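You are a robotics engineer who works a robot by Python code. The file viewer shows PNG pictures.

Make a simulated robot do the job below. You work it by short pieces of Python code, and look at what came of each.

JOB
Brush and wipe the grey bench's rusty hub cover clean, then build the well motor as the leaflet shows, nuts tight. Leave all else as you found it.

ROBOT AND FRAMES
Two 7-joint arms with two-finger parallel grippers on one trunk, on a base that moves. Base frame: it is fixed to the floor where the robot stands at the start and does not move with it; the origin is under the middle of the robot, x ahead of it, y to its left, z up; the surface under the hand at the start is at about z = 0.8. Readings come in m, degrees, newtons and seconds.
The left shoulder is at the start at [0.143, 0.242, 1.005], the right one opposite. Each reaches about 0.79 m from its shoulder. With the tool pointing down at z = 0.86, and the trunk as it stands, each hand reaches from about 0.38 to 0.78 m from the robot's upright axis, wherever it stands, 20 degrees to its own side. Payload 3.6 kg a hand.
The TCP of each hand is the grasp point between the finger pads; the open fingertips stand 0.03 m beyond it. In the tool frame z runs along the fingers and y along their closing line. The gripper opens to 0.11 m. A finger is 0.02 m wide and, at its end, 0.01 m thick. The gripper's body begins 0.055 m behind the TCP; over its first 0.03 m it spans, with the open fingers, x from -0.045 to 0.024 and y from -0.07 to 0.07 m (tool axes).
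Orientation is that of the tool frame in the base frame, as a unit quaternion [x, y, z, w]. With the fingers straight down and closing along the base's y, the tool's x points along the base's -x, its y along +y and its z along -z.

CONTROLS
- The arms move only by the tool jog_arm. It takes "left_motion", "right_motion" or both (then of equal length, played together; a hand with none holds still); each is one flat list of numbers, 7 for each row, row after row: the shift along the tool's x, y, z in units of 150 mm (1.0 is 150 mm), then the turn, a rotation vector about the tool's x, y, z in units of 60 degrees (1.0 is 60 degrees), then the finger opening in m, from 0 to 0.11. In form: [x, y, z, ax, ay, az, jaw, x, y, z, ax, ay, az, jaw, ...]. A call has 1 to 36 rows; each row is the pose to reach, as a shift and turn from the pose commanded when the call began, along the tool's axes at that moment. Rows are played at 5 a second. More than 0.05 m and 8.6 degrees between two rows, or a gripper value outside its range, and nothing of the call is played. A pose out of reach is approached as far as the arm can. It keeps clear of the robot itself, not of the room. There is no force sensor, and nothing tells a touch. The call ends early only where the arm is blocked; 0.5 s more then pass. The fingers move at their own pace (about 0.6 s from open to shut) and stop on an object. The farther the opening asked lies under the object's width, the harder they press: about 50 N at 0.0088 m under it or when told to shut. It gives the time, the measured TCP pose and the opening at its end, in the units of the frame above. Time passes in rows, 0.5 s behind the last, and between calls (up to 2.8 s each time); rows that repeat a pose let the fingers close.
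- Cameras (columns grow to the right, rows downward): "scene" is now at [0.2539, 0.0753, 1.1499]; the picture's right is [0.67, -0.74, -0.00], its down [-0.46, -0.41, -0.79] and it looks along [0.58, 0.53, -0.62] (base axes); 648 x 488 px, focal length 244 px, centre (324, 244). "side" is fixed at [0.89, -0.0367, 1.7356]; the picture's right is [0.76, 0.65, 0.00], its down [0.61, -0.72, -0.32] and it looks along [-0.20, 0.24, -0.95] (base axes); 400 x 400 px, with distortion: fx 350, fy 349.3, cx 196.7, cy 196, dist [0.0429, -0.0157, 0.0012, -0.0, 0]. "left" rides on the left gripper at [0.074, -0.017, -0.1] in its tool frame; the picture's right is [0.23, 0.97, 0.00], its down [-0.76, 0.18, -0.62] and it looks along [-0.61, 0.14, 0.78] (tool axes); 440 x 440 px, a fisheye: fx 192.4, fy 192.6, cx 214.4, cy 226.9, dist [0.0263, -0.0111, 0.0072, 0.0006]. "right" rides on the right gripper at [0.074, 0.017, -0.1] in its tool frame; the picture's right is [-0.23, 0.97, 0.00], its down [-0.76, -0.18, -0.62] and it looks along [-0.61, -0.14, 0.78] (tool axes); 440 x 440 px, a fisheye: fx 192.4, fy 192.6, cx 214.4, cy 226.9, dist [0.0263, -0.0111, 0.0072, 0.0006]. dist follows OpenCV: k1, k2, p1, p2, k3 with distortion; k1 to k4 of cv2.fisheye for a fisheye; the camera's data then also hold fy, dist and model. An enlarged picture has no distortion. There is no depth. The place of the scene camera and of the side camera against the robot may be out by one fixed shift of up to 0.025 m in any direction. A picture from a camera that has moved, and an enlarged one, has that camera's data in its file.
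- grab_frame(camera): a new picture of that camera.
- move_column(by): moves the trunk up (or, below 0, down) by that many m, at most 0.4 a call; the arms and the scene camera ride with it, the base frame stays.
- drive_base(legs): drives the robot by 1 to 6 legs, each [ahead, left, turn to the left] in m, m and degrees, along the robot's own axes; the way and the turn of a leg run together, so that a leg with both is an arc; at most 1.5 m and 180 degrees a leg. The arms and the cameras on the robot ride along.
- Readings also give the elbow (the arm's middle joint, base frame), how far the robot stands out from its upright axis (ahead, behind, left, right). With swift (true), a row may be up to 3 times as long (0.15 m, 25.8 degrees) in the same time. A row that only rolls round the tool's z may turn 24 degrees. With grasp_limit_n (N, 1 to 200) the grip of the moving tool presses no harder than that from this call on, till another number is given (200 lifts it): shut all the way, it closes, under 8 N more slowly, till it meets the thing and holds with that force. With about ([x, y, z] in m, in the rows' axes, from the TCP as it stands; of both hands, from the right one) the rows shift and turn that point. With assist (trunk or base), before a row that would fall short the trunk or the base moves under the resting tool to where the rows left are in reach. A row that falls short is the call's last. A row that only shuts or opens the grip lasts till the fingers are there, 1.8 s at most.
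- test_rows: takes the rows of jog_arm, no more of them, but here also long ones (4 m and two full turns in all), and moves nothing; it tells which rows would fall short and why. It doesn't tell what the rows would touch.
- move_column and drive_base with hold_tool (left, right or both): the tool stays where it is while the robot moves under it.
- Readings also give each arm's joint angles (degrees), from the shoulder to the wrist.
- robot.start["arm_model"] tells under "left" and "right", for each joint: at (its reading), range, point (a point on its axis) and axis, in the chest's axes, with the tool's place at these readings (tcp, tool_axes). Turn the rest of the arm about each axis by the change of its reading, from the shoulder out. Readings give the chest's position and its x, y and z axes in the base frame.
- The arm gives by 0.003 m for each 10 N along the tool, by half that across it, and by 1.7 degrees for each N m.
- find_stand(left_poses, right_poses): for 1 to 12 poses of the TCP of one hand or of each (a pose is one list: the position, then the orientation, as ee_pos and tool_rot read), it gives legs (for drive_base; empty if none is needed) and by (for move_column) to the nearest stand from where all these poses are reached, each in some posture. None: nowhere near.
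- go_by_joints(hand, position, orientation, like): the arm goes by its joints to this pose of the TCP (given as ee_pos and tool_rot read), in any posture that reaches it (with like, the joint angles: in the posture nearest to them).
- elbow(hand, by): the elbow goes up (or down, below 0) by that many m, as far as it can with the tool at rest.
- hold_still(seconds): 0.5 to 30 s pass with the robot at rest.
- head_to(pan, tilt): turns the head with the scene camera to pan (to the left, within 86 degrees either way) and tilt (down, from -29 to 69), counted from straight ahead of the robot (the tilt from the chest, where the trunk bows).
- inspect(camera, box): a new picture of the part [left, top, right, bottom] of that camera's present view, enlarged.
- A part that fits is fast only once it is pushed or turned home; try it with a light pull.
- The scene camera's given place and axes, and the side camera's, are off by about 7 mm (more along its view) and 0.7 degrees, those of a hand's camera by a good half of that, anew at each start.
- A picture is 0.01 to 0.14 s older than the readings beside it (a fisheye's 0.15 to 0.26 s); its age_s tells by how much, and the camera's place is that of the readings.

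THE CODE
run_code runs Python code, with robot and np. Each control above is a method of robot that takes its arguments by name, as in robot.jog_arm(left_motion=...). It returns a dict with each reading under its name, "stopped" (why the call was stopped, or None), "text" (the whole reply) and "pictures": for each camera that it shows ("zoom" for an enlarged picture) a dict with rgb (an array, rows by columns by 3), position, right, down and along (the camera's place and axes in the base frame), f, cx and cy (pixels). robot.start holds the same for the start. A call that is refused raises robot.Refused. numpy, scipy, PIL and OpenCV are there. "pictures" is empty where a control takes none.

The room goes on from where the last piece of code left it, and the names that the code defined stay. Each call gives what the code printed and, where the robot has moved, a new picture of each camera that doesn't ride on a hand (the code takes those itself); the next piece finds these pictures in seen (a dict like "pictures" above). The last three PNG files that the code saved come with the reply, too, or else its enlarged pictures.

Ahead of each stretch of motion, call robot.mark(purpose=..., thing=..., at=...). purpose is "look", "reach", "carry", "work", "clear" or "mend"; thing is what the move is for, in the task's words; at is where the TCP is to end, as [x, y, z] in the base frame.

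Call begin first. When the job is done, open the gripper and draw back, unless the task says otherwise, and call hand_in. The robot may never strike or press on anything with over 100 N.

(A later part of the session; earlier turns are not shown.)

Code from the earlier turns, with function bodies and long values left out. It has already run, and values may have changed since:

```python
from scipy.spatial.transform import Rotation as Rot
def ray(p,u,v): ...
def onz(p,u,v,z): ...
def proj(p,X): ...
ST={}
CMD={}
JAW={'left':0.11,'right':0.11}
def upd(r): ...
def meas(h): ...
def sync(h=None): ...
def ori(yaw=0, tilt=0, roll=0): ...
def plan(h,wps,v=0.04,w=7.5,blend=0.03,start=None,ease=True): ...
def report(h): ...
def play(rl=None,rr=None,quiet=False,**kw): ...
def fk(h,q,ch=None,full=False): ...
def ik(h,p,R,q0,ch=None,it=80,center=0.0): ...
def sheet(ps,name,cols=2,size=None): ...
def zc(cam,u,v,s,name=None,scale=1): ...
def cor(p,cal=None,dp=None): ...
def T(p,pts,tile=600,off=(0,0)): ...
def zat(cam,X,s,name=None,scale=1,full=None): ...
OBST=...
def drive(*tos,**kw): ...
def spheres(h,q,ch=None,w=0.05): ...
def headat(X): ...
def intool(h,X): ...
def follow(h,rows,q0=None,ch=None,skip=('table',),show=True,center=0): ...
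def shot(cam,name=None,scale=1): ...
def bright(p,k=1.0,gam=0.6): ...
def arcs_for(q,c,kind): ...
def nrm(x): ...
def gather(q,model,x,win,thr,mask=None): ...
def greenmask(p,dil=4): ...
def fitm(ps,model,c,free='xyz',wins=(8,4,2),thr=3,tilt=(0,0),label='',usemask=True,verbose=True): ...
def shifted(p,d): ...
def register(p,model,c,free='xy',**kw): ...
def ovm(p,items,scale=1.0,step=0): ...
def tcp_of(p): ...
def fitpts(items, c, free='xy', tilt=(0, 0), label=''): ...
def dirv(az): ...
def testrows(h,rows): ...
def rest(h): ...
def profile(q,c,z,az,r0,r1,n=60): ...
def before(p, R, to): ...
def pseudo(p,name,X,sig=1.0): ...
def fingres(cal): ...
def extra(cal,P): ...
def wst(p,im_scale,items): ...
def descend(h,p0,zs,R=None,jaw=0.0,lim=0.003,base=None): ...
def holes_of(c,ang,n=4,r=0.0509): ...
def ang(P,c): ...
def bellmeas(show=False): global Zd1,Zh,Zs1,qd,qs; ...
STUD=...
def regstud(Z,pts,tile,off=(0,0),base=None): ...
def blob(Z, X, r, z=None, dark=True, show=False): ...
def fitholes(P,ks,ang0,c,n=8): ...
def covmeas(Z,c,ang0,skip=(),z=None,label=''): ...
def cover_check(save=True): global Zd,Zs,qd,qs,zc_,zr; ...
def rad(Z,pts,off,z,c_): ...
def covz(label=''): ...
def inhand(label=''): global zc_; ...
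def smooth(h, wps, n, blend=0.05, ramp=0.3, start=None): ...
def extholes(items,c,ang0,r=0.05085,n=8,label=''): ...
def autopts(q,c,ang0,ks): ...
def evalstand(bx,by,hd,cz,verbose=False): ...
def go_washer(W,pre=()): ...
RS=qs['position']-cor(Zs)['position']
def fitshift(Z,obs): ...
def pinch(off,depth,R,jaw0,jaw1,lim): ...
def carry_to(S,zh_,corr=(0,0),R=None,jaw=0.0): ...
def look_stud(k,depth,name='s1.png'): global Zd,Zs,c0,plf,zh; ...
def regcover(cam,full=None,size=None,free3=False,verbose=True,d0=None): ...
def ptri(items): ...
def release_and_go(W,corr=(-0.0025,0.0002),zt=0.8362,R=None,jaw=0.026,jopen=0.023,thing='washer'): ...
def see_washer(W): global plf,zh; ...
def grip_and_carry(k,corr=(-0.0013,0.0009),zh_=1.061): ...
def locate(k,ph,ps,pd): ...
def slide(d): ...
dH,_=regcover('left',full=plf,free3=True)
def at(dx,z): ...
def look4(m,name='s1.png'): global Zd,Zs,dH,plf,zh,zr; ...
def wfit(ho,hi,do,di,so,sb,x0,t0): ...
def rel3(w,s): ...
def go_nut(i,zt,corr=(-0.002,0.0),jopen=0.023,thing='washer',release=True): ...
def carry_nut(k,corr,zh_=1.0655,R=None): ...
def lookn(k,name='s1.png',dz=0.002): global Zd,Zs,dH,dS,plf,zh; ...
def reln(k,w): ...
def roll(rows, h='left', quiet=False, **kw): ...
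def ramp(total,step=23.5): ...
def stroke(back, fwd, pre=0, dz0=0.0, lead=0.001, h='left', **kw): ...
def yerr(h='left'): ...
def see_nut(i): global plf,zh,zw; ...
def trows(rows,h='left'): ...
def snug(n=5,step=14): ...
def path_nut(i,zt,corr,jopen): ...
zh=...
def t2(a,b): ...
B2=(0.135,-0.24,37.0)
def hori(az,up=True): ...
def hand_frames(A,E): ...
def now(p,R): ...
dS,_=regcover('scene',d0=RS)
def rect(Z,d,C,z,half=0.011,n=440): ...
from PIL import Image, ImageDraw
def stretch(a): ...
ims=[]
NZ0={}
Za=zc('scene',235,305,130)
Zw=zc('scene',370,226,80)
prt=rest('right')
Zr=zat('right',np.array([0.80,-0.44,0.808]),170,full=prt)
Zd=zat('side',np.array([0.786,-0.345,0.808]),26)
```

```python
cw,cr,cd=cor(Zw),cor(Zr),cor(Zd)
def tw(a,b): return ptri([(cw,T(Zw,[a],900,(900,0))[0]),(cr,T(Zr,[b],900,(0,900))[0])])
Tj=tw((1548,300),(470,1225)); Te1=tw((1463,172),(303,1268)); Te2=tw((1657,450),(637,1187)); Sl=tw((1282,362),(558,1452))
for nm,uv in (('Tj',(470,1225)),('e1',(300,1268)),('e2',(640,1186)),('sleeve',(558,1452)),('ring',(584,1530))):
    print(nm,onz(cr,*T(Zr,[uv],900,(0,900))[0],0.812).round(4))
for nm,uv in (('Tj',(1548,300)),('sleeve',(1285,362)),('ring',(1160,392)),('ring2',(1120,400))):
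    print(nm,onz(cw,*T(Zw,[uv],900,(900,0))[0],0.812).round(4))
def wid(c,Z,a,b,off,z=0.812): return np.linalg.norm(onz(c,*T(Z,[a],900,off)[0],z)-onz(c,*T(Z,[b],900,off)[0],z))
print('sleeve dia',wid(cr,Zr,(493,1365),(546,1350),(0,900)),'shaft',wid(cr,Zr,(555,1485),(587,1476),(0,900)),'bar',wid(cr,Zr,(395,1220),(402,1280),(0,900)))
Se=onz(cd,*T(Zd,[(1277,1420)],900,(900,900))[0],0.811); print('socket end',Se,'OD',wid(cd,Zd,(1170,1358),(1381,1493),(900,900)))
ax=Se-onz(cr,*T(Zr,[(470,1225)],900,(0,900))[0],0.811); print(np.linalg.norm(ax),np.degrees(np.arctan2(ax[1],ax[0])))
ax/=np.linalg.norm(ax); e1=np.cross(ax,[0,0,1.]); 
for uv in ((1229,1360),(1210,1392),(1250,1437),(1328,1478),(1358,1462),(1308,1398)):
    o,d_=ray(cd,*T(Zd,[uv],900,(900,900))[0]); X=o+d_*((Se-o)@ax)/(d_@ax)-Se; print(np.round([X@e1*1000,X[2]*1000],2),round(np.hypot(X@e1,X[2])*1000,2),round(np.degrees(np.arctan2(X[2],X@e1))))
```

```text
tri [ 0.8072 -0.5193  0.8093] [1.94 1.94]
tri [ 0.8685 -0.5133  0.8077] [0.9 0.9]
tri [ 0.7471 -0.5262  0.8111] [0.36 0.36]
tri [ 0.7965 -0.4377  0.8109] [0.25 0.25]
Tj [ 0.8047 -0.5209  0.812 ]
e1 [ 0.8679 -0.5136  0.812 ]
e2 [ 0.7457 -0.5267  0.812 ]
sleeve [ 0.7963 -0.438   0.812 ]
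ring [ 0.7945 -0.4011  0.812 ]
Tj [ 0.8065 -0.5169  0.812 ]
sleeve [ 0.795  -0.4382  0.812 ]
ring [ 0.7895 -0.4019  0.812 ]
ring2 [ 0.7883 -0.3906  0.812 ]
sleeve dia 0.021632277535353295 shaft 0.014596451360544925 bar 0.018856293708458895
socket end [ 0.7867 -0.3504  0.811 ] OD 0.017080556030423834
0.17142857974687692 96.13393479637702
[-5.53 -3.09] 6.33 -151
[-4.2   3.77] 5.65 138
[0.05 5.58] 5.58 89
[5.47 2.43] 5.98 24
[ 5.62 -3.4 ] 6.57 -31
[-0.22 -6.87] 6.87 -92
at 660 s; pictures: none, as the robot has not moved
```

```python
WT=np.array([0.8065,-0.520,0.810]); WAZ=96.7; wax=np.array([np.cos(np.radians(WAZ)),np.sin(np.radians(WAZ)),0])
GW=WT+0.066*wax; GW[2]=0.834; RW=ori(WAZ)
rr=plan('right',[(GW+[0,0,0.06],RW,0.04),(GW+[0,0,0.012],RW,0.04)],blend=0.04)+[(GW+[0,0,0.003],RW,0.036),(GW,RW,0.03),(GW,RW,0.0),(GW,RW,0.0)]
follow('right',rr,skip=('table','wrench'))
if testrows('right',rr):
    robot.mark(purpose='reach',thing='socket wrench',at=[float(v) for v in GW])
    r=play(rr=rr,grasp_limit_n=200)
    prt=rest('right'); Zr=zat('right',GW-[0,0,0.024],150,full=prt); Zw=zat('scene',GW-[0,0,0.02],70)
    sheet([bright(Zr),bright(Zw)],'s1.png',cols=2,size=900)
```

```text
end q [  68.   75.  -88.   75. -111.   74.   99.] min margin 38 max err 0.0000 {}
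right every row is in reach
right t=662.4 pos [ 0.7984 -0.4542  0.8339] err mm [-0.4  0.3 -0.1] rot err [ 0.07  0.25 -0.05] w 0.0164 q [65.9, 74.9, -85.2, 75.5, -112.2, 74.7, 98.9]
right at rest [ 0.7992 -0.4534  0.8336] err mm [ 0.4  1.1 -0.4] rot [ 0.09  0.1  -0.14]
at 662 s; pictures: scene, side, s1.png
```

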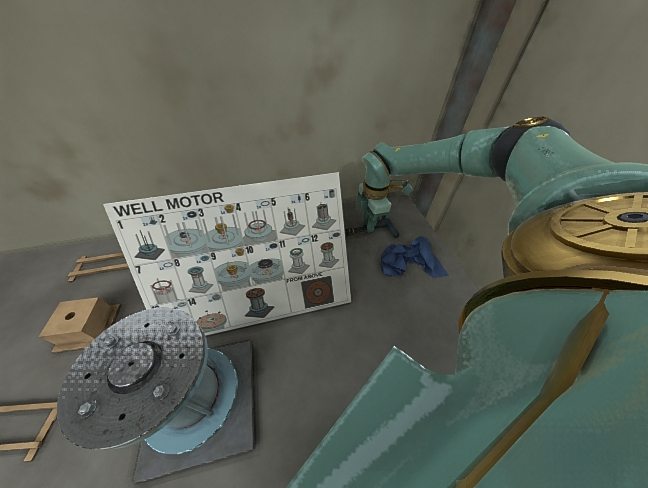

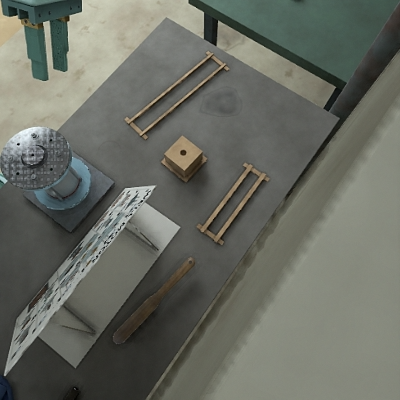

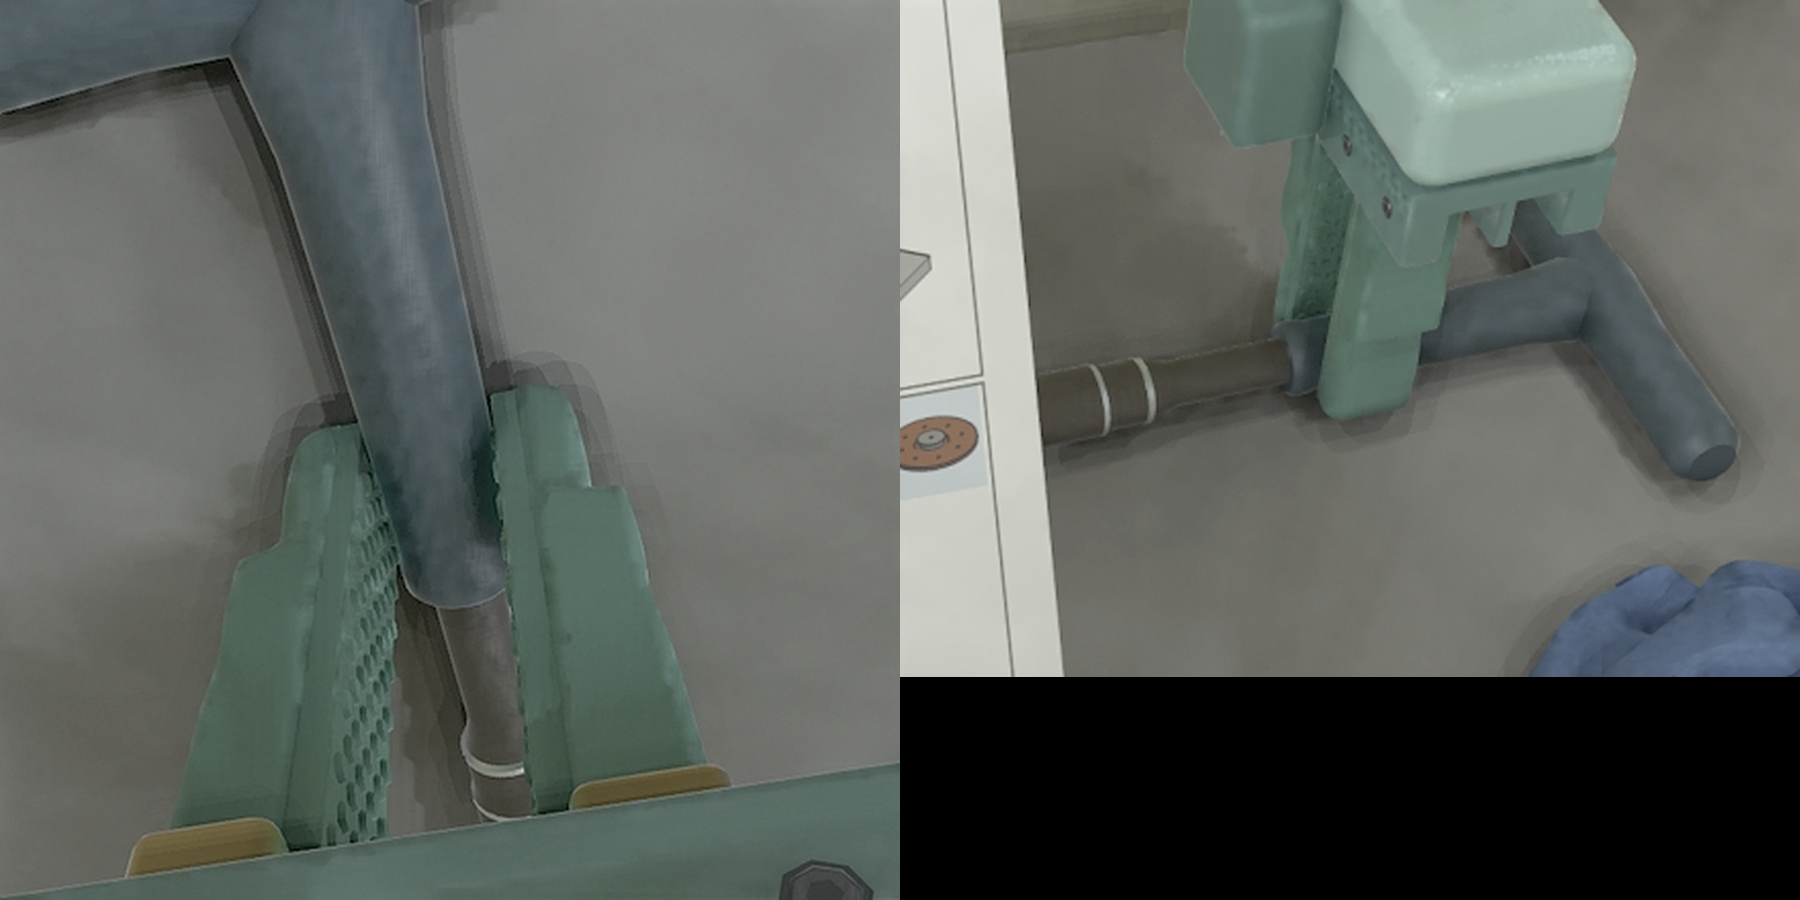

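```python
from scipy.spatial.distance import cdist
WR=np.array([(x,0,0.024,0.009) for x in np.linspace(-0.1,0.066,18)]+[(0.066,y,0.024,0.009) for y in np.linspace(-0.055,0.055,12)])
PL,RL=CMD['left']; M=RL.as_matrix(); RRh=Rot.from_matrix(np.c_[-M[:,2],M[:,0],-M[:,1]]); Th=PL+RL.apply([0,0,0.085]); PRh=Th-RRh.apply([0.066,0,0.024])
print(PRh,Th)
def wcheck(rows,W=WR,h='right',q0=None,other='left',skip=('wrench',),qo=None,wo=0.04):
    q=np.array(ST[h+'_joint angles'] if q0 is None else q0,float); So,_=spheres(other,np.array(ST[other+'_joint angles'] if qo is None else qo),None,wo); worst={}; dm=9; qs=[]
    for p,R,j in rows:
        X=p+R.apply(W[:,:3])
        for k,f in OBST.items():
            if k not in skip: worst[k]=min(worst.get(k,9),float((f(X)-W[:,3]).min()))
        q,e,m=ik(h,p,R,q,None,it=14,center=0.03); S,_=spheres(h,q,None,0.02); S=np.vstack([S,np.c_[X,W[:,3]]]); qs.append(q)
        dm=min(dm,(cdist(S[:,:3],So[:,:3])-S[:,3:4]-So[None,:,3]).min())
    print('wrench',{k:round(v,3) for k,v in worst.items() if v<0.08},'other arm %.3f'%dm); return qs
q0=np.array(ST['right_joint angles']); P1=GW+[-0.01,-0.01,0.20]
q1,_,_=ik('right',P1,ori(WAZ+20),q0,None,center=0.03); q2,_,_=ik('right',PRh,RRh,np.array([97,44,-78,114,-95,53,-20.]),None,center=0.03); print(np.round(q1),np.round(q2))
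for s in (0.25,0.5,0.75):
    P,Rm=fk('right',q1+(q2-q1)*s); print(s,P.round(3),Rm[:,2].round(2),Rm[:,0].round(2))
from scipy.spatial.transform import Slerp
Rmid=Slerp([0,1],Rot.concatenate([ori(WAZ+20),RRh])); print(np.degrees((ori(WAZ+20).inv()*RRh).magnitude()),[Rmid(s).as_matrix()[:,[2,0]].T.round(2) for s in (0.25,0.5,0.75)])
```

```text
[ 0.535  -0.0004  1.1899] [0.5144 0.0533 1.2303]
[  88.   86.  -78.   90. -129.  115.   65.] [100.  45. -76. 113. -91.  57. -22.]
0.25 [ 0.789 -0.32   1.054] [ 0.1   0.22 -0.97] [ 0.95 -0.32  0.03]
0.5 [ 0.743 -0.182  1.092] [ 0.08  0.47 -0.88] [0.89 0.36 0.27]
0.75 [ 0.654 -0.071  1.139] [-0.06  0.67 -0.74] [0.39 0.7  0.6 ]
174.9044669387516 [array([[ 0.25,  0.23, -0.94],
       [ 0.9 , -0.42,  0.13]]), array([[ 0.27,  0.54, -0.8 ],
       [ 0.89,  0.17,  0.42]]), array([[ 0.04,  0.76, -0.64],
       [ 0.44,  0.56,  0.7 ]])]
at 662 s; pictures: none, as the robot has not moved
```

```python
Ra=ori(WAZ+22); sl=Slerp([0,1],Rot.concatenate([Ra,RRh]))
WPS=[(GW+[0,0,0.05],RW,0.0),(np.array([0.785,-0.455,1.07]),Ra,0.0),(np.array([0.745,-0.33,1.18]),sl(0.28),0.0),(np.array([0.64,-0.13,1.195]),sl(0.7),0.0),(PRh,RRh,0.0)]
rr=[(GW+[0,0,0.004],RW,0.0)]+plan('right',WPS,blend=0.08,w=8.0,v=0.042,start=(GW+[0,0,0.004],RW)); rr+=[rr[-1]]
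print(len(rr)); follow('right',rr,skip=('table','wrench')); qs=wcheck(rr[3:]); print(np.round(qs[::5])); testrows('right',rr)
```

```text
31
end q [ 92.  43. -66. 113. -99.  65. -23.] min margin 21 max err 0.0000 {'leaf': (0.067, 0.102)}
wrench {'leaf': 0.003} other arm 0.049
[[  79.   83.  -83.   86. -120.   94.   88.]
 [  97.   86.  -75.   98. -132.  121.   55.]
 [ 102.   82.  -69.  112. -123.  111.   44.]
 [  99.   76.  -66.  121. -112.   88.   34.]
 [  95.   63.  -66.  122. -106.   71.   14.]
 [  94.   45.  -68.  115.  -98.   63.  -19.]]
right right hand would fall short: row 28, 29, 30, 31 (row 28: joint 6, 7 at its end (1 is at the shoulder); short by 0.009 m and 116.0 degrees; another posture of the arm reaches the last pose; with assist the robot looks for a place from which the rows are in reach)
at 662 s; pictures: scene, side
```

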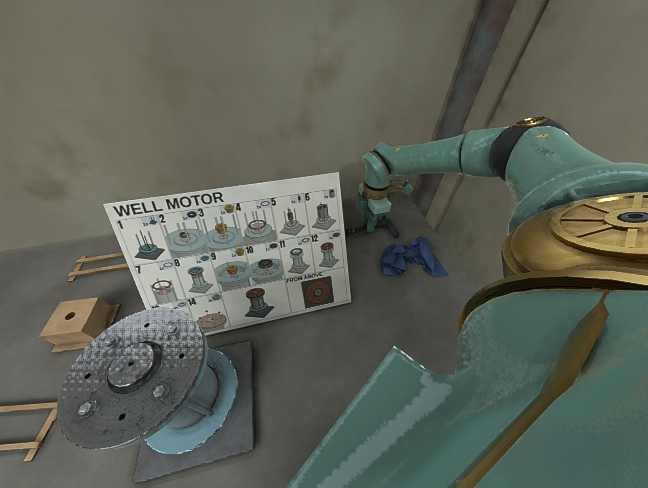

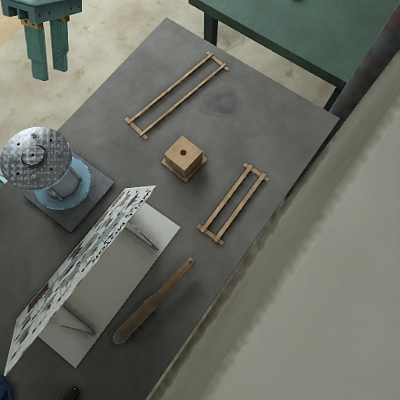

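```python
def enc2(h,rows,start=None):
    p0,R0=start or CMD[h]; out=[]; last=np.zeros(3)
    for p,R,j in rows:
        v=(R0.inv()*R).as_rotvec(); n=np.linalg.norm(v)
        if n>1e-6:
            v2=v*(n-2*np.pi)/n
            if np.linalg.norm(v2-last)<np.linalg.norm(v-last): v=v2
        last=v; out+=[float(x) for x in np.r_[R0.inv().apply(p-p0)/0.15,np.degrees(v)/60,j]]
    return out
def test2(h,rows):
    r=robot.test_rows(**{h+'_motion':enc2(h,rows)}); print(h,r['text'][:300]); return 'every row' in r['text']
def play2(h,rows,**kw):
    r=robot.jog_arm(**{h+'_motion':enc2(h,rows)},**kw); upd(r); CMD[h]=rows[-1][:2]; JAW[h]=rows[-1][2]
    if r['stopped']: print('STOPPED',r['stopped']); print(r['text']); report(h); sync(h)
    else: report(h)
    return r
WPS=[(GW+[0,0,0.05],RW,0.0),(np.array([0.795,-0.47,1.09]),ori(WAZ+10),0.0),(np.array([0.765,-0.39,1.19]),sl(0.15),0.0),(np.array([0.70,-0.24,1.215]),sl(0.45),0.0),(np.array([0.62,-0.11,1.205]),sl(0.75),0.0),(PRh,RRh,0.0)]
rr=[(GW+[0,0,0.004],RW,0.0)]+plan('right',WPS,blend=0.08,w=8.0,v=0.042,start=(GW+[0,0,0.004],RW)); rr+=[rr[-1]]
print(len(rr)); follow('right',rr,skip=('table','wrench')); qs=wcheck(rr[3:]); print(np.round(qs[::5])); test2('right',rr)
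print(max(np.degrees((a[1].inv()*b[1]).magnitude()) for a,b in zip(rr,rr[1:])),max(np.linalg.norm(a[0]-b[0]) for a,b in zip(rr,rr[1:])))
```

```text
33
end q [  89.   42.  -63.  113. -101.   67.  -23.] min margin 22 max err 0.0000 {}
wrench {'leaf': 0.037} other arm 0.049
[[  79.   83.  -83.   85. -120.   94.   91.]
 [ 100.   84.  -75.   91. -138.  131.   58.]
 [ 109.   80.  -72.  104. -132.  128.   42.]
 [ 105.   76.  -67.  116. -117.  103.   38.]
 [  99.   68.  -65.  122. -108.   79.   23.]
 [  94.   53.  -66.  119. -101.   66.   -4.]]
right every row is in reach
7.743256514620703 0.04065209670175853
at 662 s; pictures: scene, side
```

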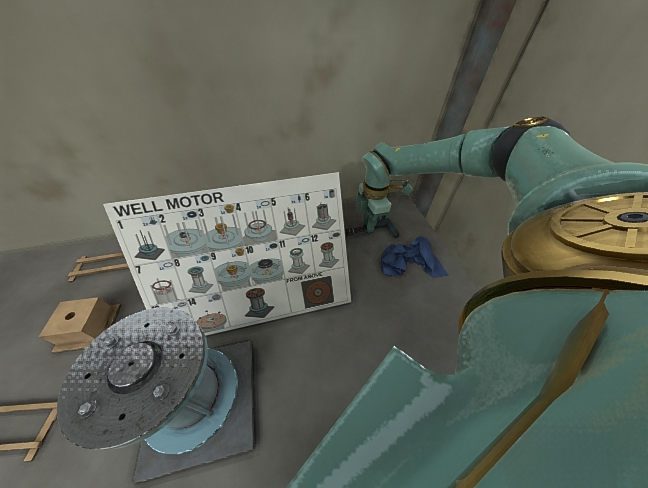

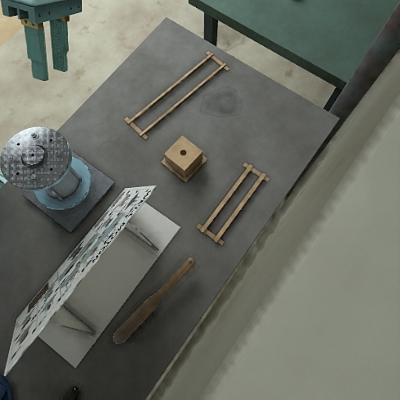

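```python
robot.mark(purpose='carry',thing='socket wrench',at=[float(v) for v in PRh])
print([round(x[0][2],3) for x in rr[:5]])
r=play2('right',rr[:3])
prt=rest('right'); P_=meas('right')[0]; Zr=zat('right',P_-[0,0,0.024],150,full=prt); Zw=zat('scene',P_-[0,0,0.02],80)
sheet([bright(Zr),bright(Zw)],'s1.png',cols=2,size=800)
```

```text
[np.float64(0.838), np.float64(0.86), np.float64(0.901), np.float64(0.941), np.float64(0.982)]
right t=663.5 pos [ 0.7973 -0.4542  0.8999] err mm [-1.2  1.5 -1.1] rot err [ 0.09 -0.08 -0.23] w 0.0164 q [72.4, 80.7, -82.7, 83.2, -116.8, 85.9, 96.1]
right at rest [ 0.7969 -0.4547  0.9011] err mm [-1.6  1.   0.1] rot [ 0.14 -0.14 -0.3 ]
at 663 s; pictures: scene, side, s1.png
```

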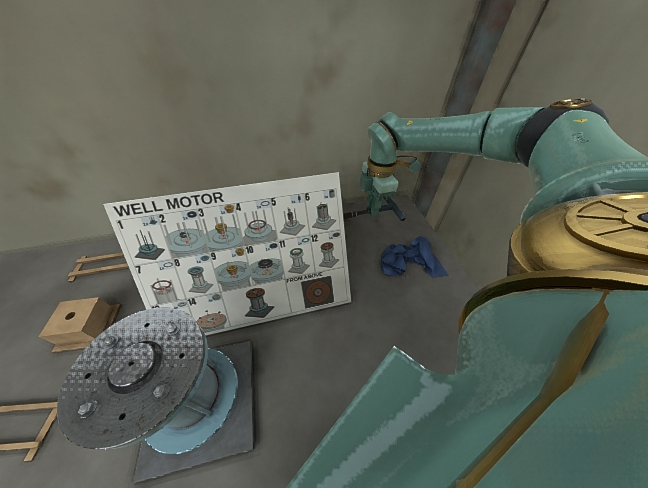

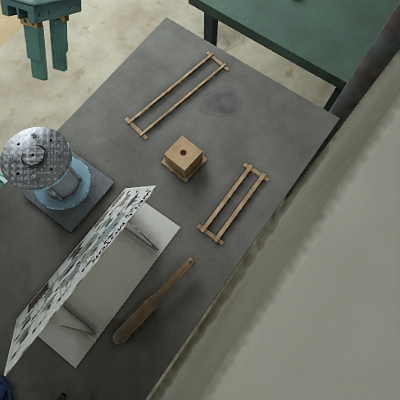

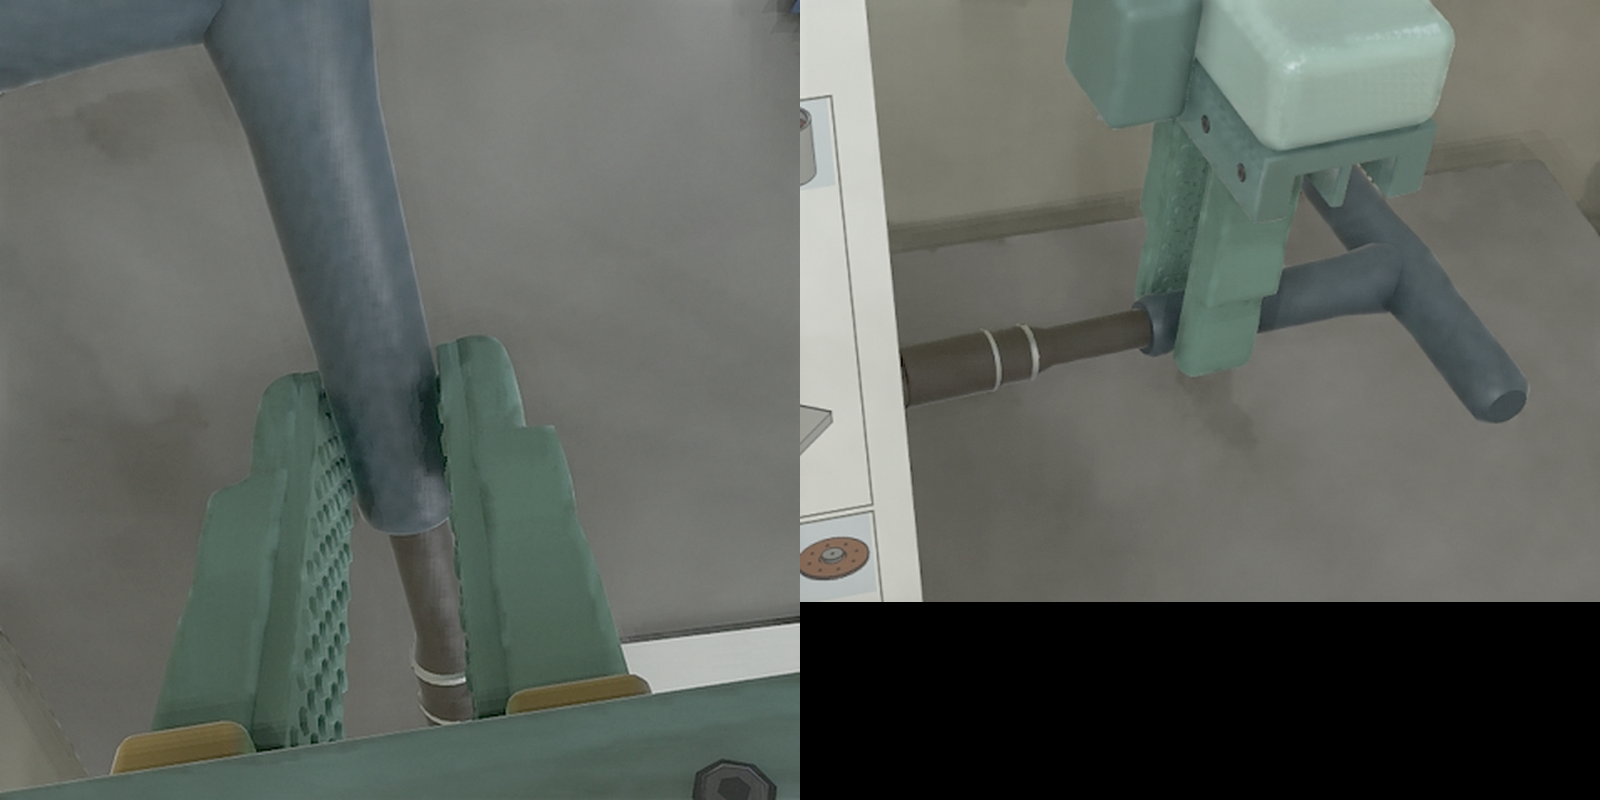

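```python
rest_rows=plan('right',WPS[1:],blend=0.08,w=8.0,v=0.042); rest_rows+=[rest_rows[-1]]
wcheck(rest_rows)
if test2('right',rest_rows):
    r=play2('right',rest_rows)
    r=headat([0.44,0.0,1.07])
    plf=rest('left'); prt=rest('right')
    Zs=zat('scene',Th-RRh.apply([0.05,0,0]),200); Zl=zat('left',Th,170,full=plf); Zd=zat('side',Th-RRh.apply([0.04,0,0]),130); Zr=zat('right',Th,260,full=prt)
    sheet([bright(Zs),bright(Zl),bright(Zd),bright(Zr)],'s1.png',cols=2,size=900)
```

```text
wrench {'leaf': 0.038} other arm 0.049
right every row is in reach
right t=669.8 pos [ 0.5347 -0.0002  1.1894] err mm [-0.3  0.2 -0.5] rot err [-0.01 -0.15 -0.26] w 0.0164 q [89.8, 42.4, -63.3, 114.0, -101.0, 66.8, -22.5]
left at rest [0.4975 0.0988 1.2993] err mm [ 0.5  0.1 -0.7] rot [-0.13  0.08  0.01]
right at rest [ 0.5355 -0.001   1.1909] err mm [ 0.5 -0.6  0.9] rot [ 0.1  -0.05 -0.36]
at 671 s; pictures: scene, side, s1.png
```

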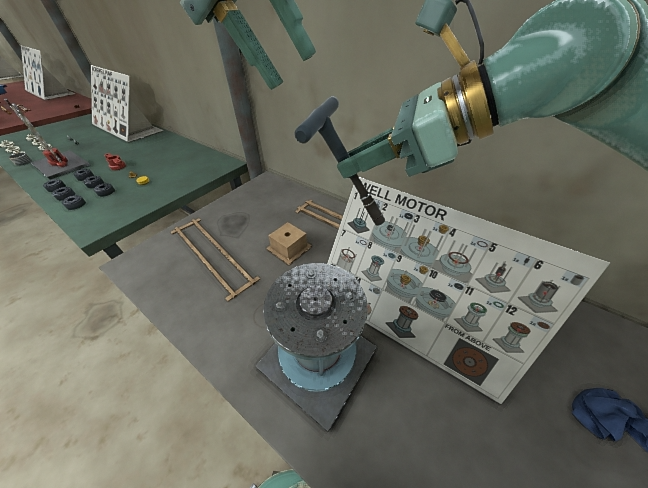

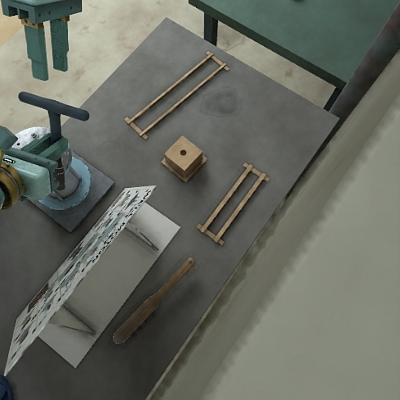

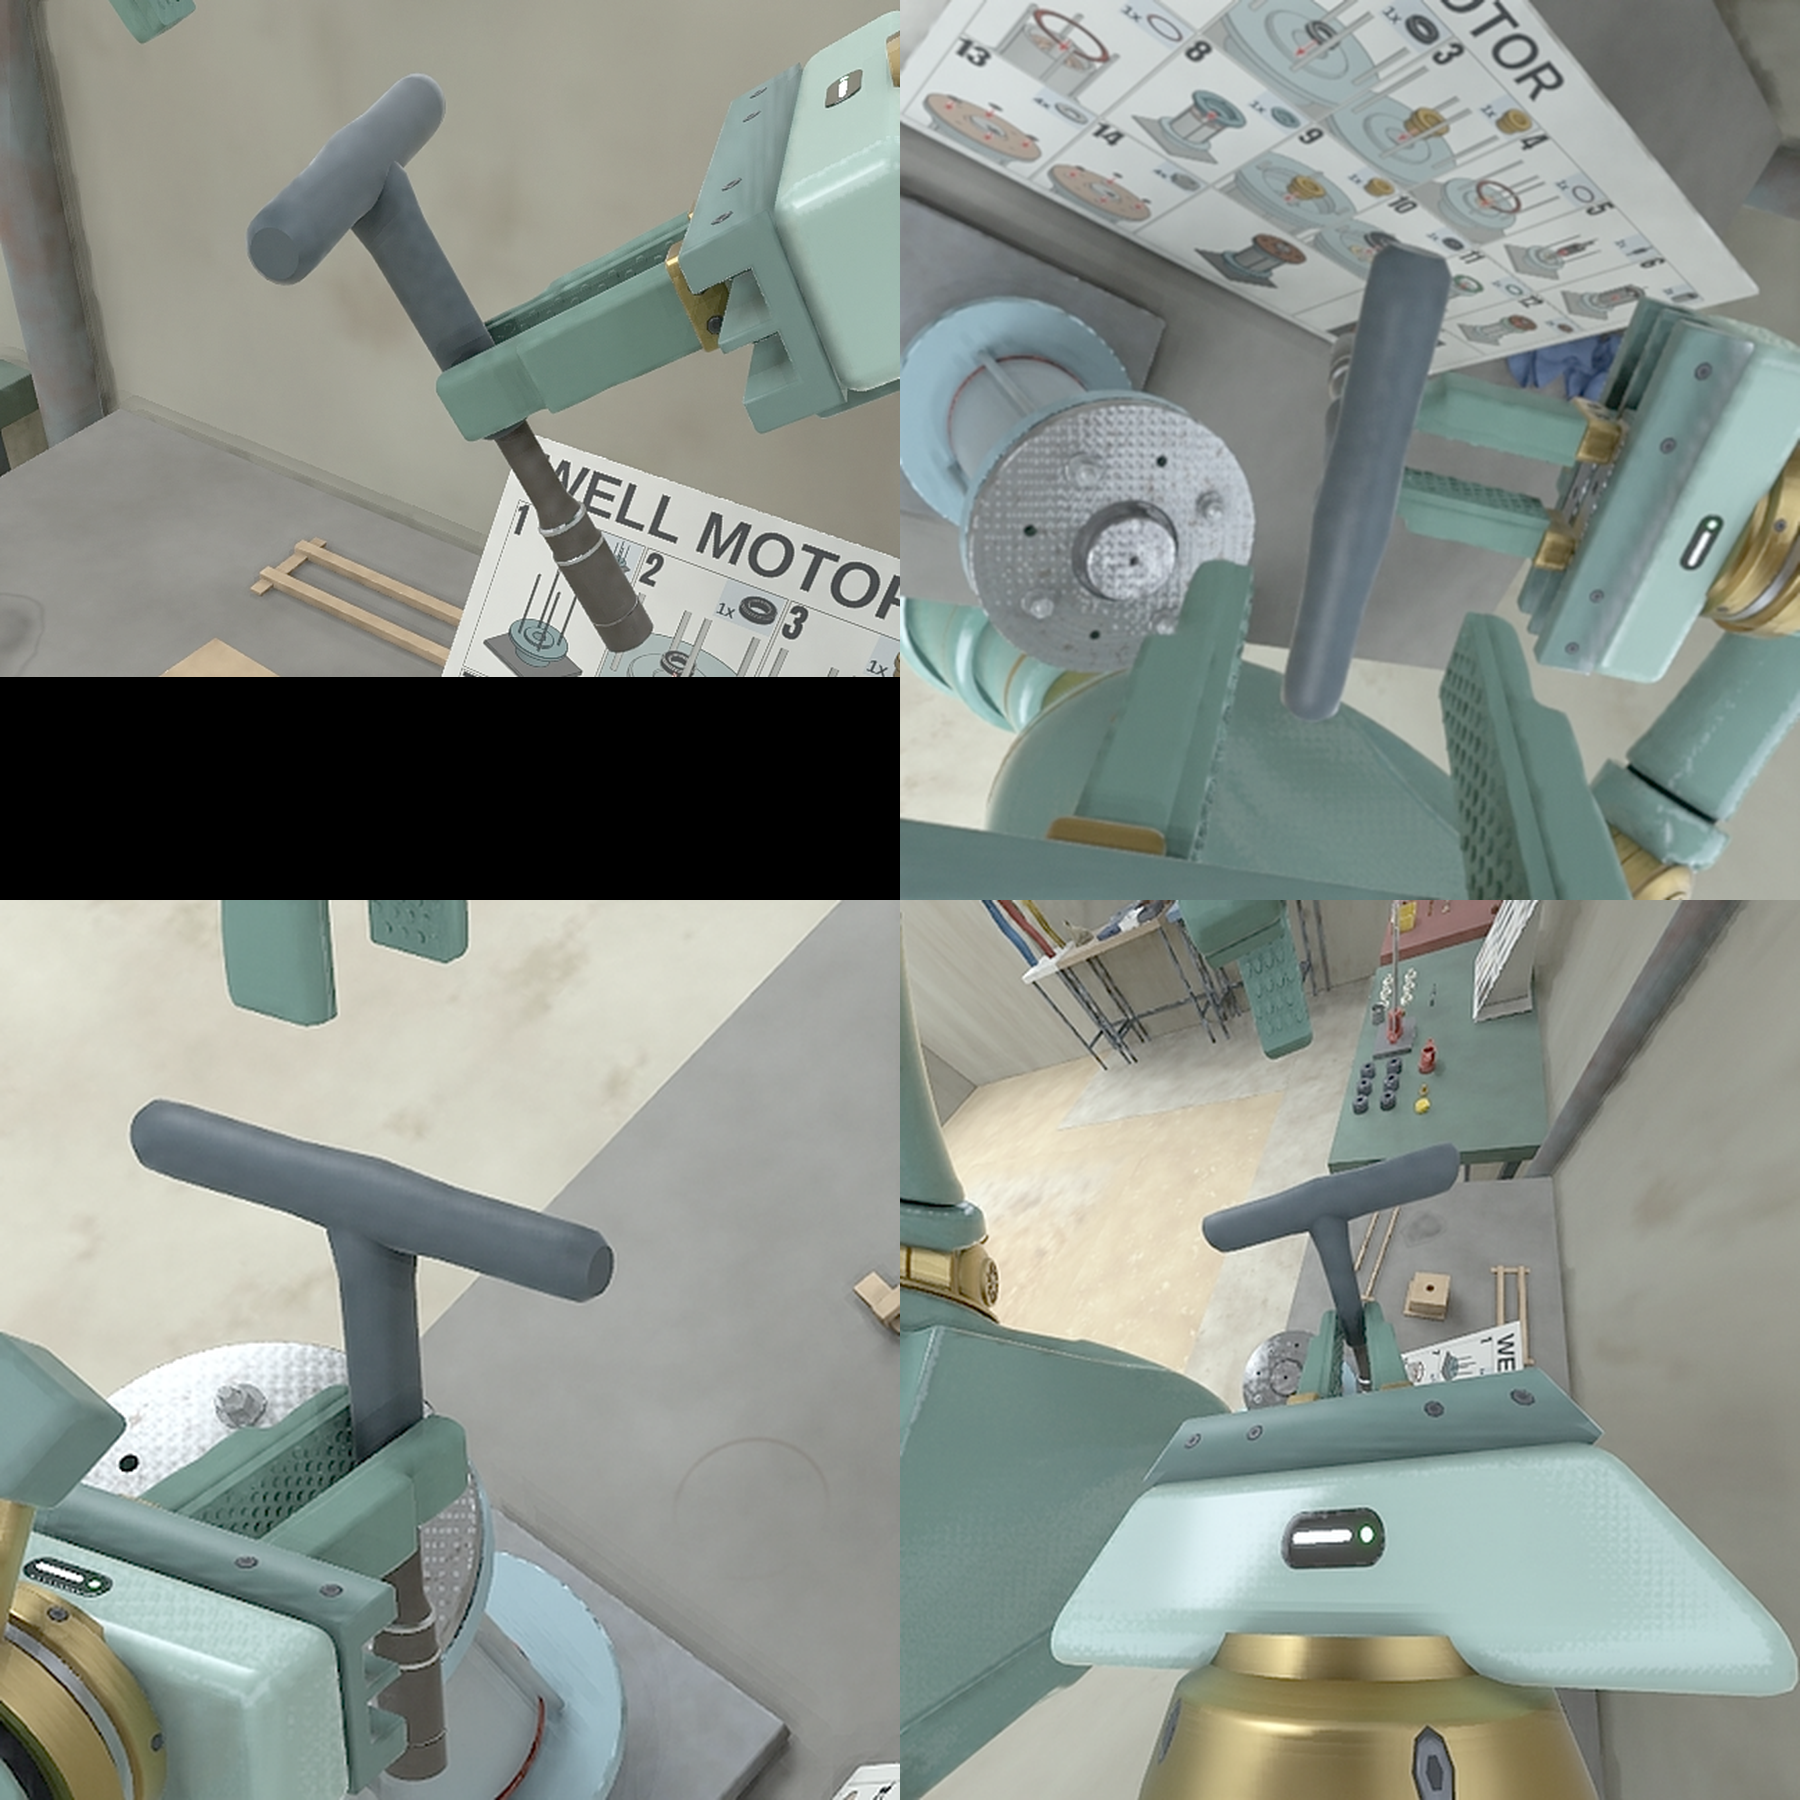

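```python
dS,_=regcover('scene',d0=np.zeros(3)); print(dS)
cs,cl,cd,cr=cor(Zs),cor(Zl),cor(Zd),cor(Zr)
def tp(s=None,l=None,d=None,r=None):
    o=[(c,T(Z,[p],900,off)[0]) for c,Z,p,off in ((cs,Zs,s,(0,0)),(cl,Zl,l,(900,0)),(cd,Zd,d,(0,900)),(cr,Zr,r,(900,900))) if p]
    return ptri(o)
En=tp((276,253),(1311,708),(142,1132),(1207,1232)); Ef=tp((423,95),(1412,256),(600,1268),(1453,1164)); So=tp((630,634),None,(417,1764),None)
for n_,X in (('near',En),('far',Ef),('mid',(En+Ef)/2),('socket',So)): print(n_,np.round(intool('left',X)*1000,1),np.round(intool('right',X)*1000,1))
```

```text
scene holes 4 shift mm [-1.07  0.22  0.  ] res 0.9
[-0.0011  0.0002  0.    ]
tri [0.4591 0.0318 1.2328] [0.9  1.62 1.   2.46]
tri [0.5704 0.0751 1.2328] [1.85 2.17 0.51 0.38]
tri [ 0.5507 -0.0365  1.0929] [0.18 0.18]
near [-59.8   1.8  82.6] [ 67.4 -59.9  23.2]
far [59.7  1.4 82.1] [68.  59.5 24.5]
mid [-0.   1.6 82.4] [67.7 -0.2 23.9]
socket [  1.5   0.6 252.5] [-102.4    1.5   24.4]
at 671 s; pictures: 1488_zoom.png
```

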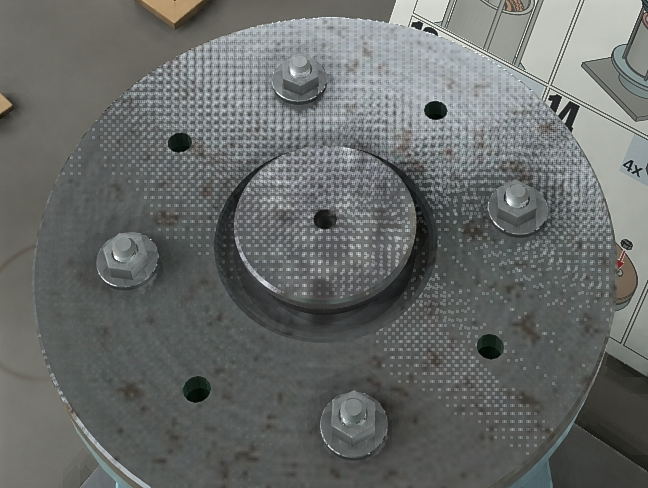

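```python
RS2=dS.copy()
PL,RL=CMD['left']; GL=PL+RL.apply([0.0004,0.0012,0.0824]); zl=RL.apply([0,0,1.0])
rl=[(GL-zl*d_,RL,j) for d_,j in ((0.066,0.04),(0.038,0.04),(0.014,0.038),(0.003,0.034),(0,0.028),(0,0.0),(0,0.0))]
robot.mark(purpose='reach',thing='socket wrench',at=[float(v) for v in GL])
r=play(rl=rl,grasp_limit_n=200); report('right')
plf=rest('left'); Zs=zat('scene',Th-RRh.apply([0.05,0,0]),200); Zd=zat('side',Th-RRh.apply([0.04,0,0]),130)
sheet([bright(Zs),bright(Zd)],'s1.png',cols=2,size=900)
```

```text
left t=673.6 pos [0.5155 0.0529 1.232 ] err mm [ 0.9 -1.  -1.1] rot err [ 0.23  0.15 -0.04] w 0.0171 q [121.2, 23.9, -93.0, 80.0, -71.0, 91.6, 14.3]
right t=673.6 pos [ 0.5352 -0.0015  1.1904] err mm [ 0.2 -1.1  0.5] rot err [-0.01 -0.15 -0.26] w 0.0164 q [89.9, 42.5, -63.3, 114.0, -100.9, 67.0, -22.5]
left at rest [0.5154 0.0531 1.2326] err mm [ 0.8 -0.8 -0.6] rot [ 0.12  0.26 -0.18]
at 674 s; pictures: scene, side, s1.png
```

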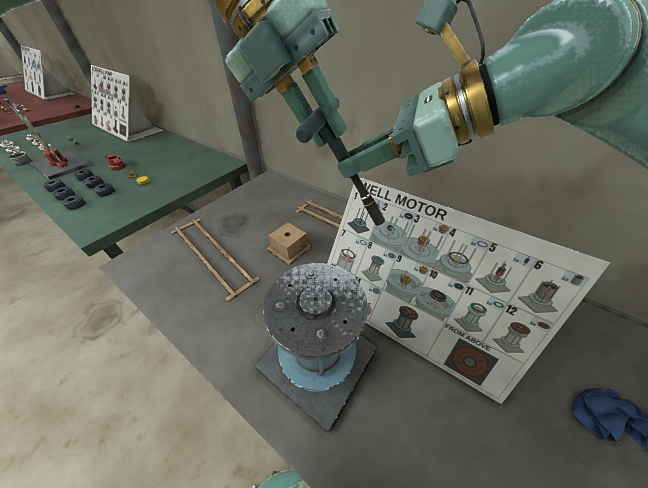

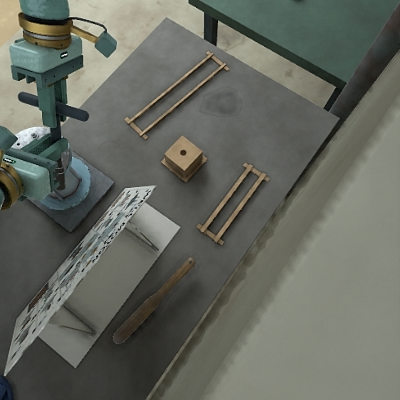

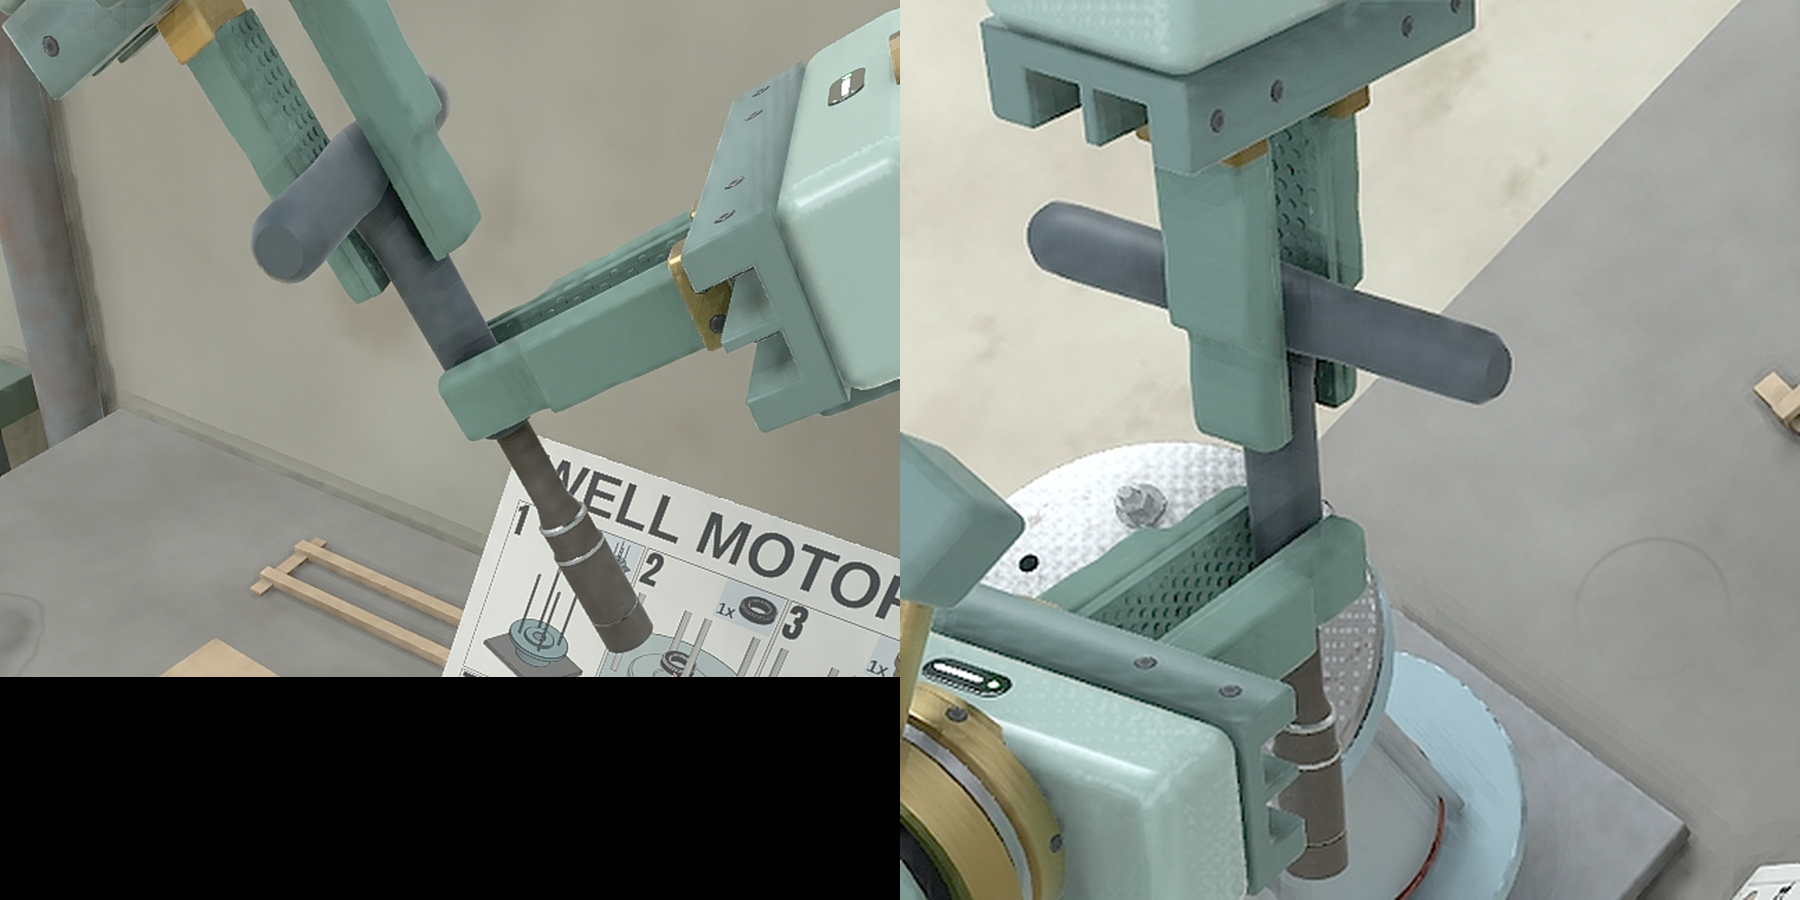

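```python
SOFF=np.array([0.001,-0.0005,0.170])
WL=np.array([(0,0,z,0.009) for z in np.linspace(0,0.162,18)]+[(x,0,0,0.009) for x in np.linspace(-0.052,0.052,12)])
def srows(wps,v=0.03,w=7.0,blend=0.02,start=None):
    p,R=start or CMD['left']; rows=plan('left',wps,v=v,w=w,blend=blend,start=(p+R.apply(SOFF),R))
    return [(s-R_.apply(SOFF),R_,0.0) for s,R_,j in rows]
def both(rl,rr,Wl=None,Wr=None):
    ql=np.array(ST['left_joint angles']); qr=np.array(ST['right_joint angles']); out=[]
    for i in range(max(len(rl),len(rr))):
        a=rl[min(i,len(rl)-1)]; b=rr[min(i,len(rr)-1)]
        ql,_,_=ik('left',a[0],a[1],ql,None,it=14,center=0.03); qr,_,_=ik('right',b[0],b[1],qr,None,it=14,center=0.03)
        A,_=spheres('left',ql,None,max(a[2],0.018)); B,_=spheres('right',qr,None,max(b[2],0.018))
        if Wl is not None: A=np.vstack([A,np.c_[a[0]+a[1].apply(Wl[:,:3]),Wl[:,3]]])
        if Wr is not None: B=np.vstack([B,np.c_[b[0]+b[1].apply(Wr[:,:3]),Wr[:,3]]])
        out.append((cdist(A[:,:3],B[:,:3])-A[:,3:4]-B[None,:,3]).min())
    print(np.round(out,3),np.round(ql),np.round(qr))
zr=RRh.apply([0,0,1.0]); PRp=np.array([0.66,-0.17,1.22])
_j=JAW['right']; JAW['right']=0.04
rr=[(PRh,RRh,0.04)]+plan('right',[(PRh-zr*0.05,RRh,0.04),(PRp,RRh,0.04)],blend=0.03,v=0.035); JAW['right']=_j
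YW={'FR':129.0,'NL':150.5,'FL':133.8,'NR':126.7}
S=STUD['FR']; Hs=np.array([S[0],S[1],1.035]); R1=ori(YW['FR'])
rl=[(GL,RL,0.0)]*3+srows([(Hs+[0.008,0.002,0.022],R1,0.0),(Hs+[0,0,0.003],R1,0.0)])+[(Hs-R1.apply(SOFF),R1,0.0)]*2
print(len(rl),len(rr)); both(rl,rr,Wl=WL); follow('left',rl); follow('right',rr); test2('left',rl); test2('right',rr)
# turning range at the far-right and near-right nuts, against the parked right hand
for k in ('FR','NR','FL'):
    both([(STUD[k]*[1,1,0]+[0,0,1.192],ori(y),0.0) for y in range(190,20,-20)],[rr[-1]],Wl=WL)
print(max(np.linalg.norm(a[0]-b[0]) for a,b in zip(rl,rl[1:])))
```

```text
18 9
[0.011 0.014 0.037 0.058 0.081 0.108 0.136 0.158 0.16  0.149 0.141 0.135 0.132 0.135 0.132 0.129 0.128 0.128] [133.   7. -94.  95. -89. 106. -35.] [ 88.  69. -56. 104. -78.  85. -63.]
end q [135.   7. -97.  95. -86. 104. -35.] min margin 29 max err 0.0000 {}
end q [ 87.  69. -54. 104. -78.  85. -63.] min margin 29 max err 0.0000 {}
left every row is in reach
right every row is in reach
[0.147 0.136 0.126 0.123 0.123 0.134 0.133 0.132 0.134] [ 132.    7.  -96.   96.  -88.  104. -133.] [ 88.  69. -55. 104. -78.  85. -63.]
[0.202 0.182 0.176 0.174 0.177 0.193 0.196 0.193 0.199] [ 133.   15.  -90.  113.  -87.  103. -122.] [ 88.  69. -55. 104. -78.  85. -63.]
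[0.181 0.19  0.17  0.162 0.162 0.176 0.177 0.179 0.176] [ 132.   16. -100.   97.  -90.  105. -142.] [ 88.  69. -55. 104. -78.  85. -63.]
0.01621411509382529
at 674 s; pictures: scene, side
```

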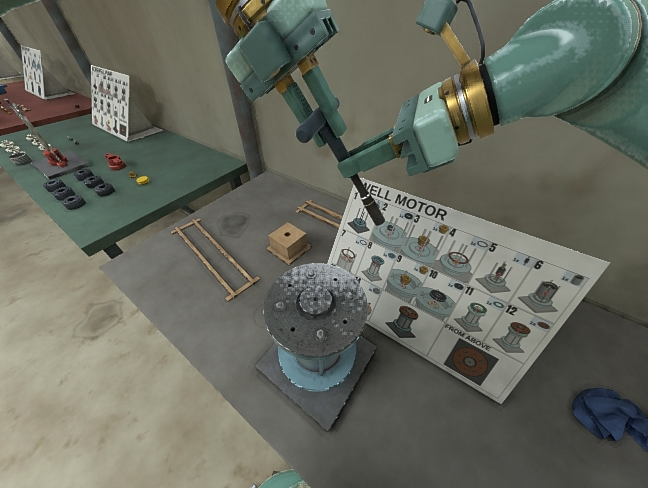

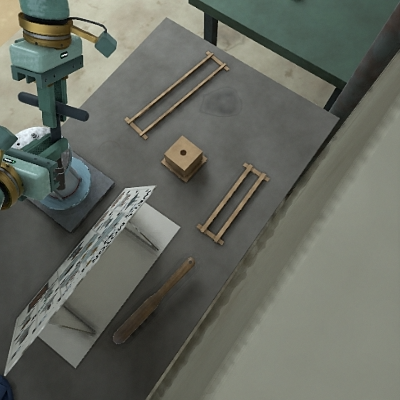

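```python
PRp=np.array([0.635,-0.15,1.22])
_j=JAW['right']; JAW['right']=0.04
rr=[(PRh,RRh,0.04)]+plan('right',[(PRh-zr*0.05,RRh,0.04),(PRp,RRh,0.04)],blend=0.03,v=0.035); JAW['right']=_j
robot.mark(purpose='carry',thing='socket wrench',at=[float(v) for v in rl[-1][0]])
r=play(rl=rl,rr=rr)
def looks(k,name='s1.png',dz=0.0):
    global zh,Zs,Zd,plf,dH,dS,dD
    m=STUD[k]+[0,0,dz]; plf=rest('left'); zh=zat('left',m,34,full=plf); Zs=zat('scene',m+[0,0,0.003],30); Zd=zat('side',m+[0,0,0.003],20)
    if name: sheet([bright(zh),bright(Zs),bright(Zd)],name,cols=3,size=630)
looks('FR')
```

```text
left t=677.6 pos [ 0.4494 -0.0559  1.2055] err mm [ 0.5 -1.2  0.5] rot err [-0.36  0.04 -0.08] w 0.0171 q [134.3, 7.2, -95.9, 94.8, -86.0, 104.4, -35.2]
right t=677.6 pos [ 0.6352 -0.1494  1.2219] err mm [0.2 0.6 1.9] rot err [-0.01 -0.15 -0.26] w 0.0404 q [86.6, 66.7, -53.3, 109.1, -80.3, 81.7, -54.4]
left at rest [ 0.4501 -0.0551  1.2074] err mm [ 1.3 -0.4  2.4] rot [-0.39  0.07  0.07]
at 678 s; pictures: scene, side, s1.png
```

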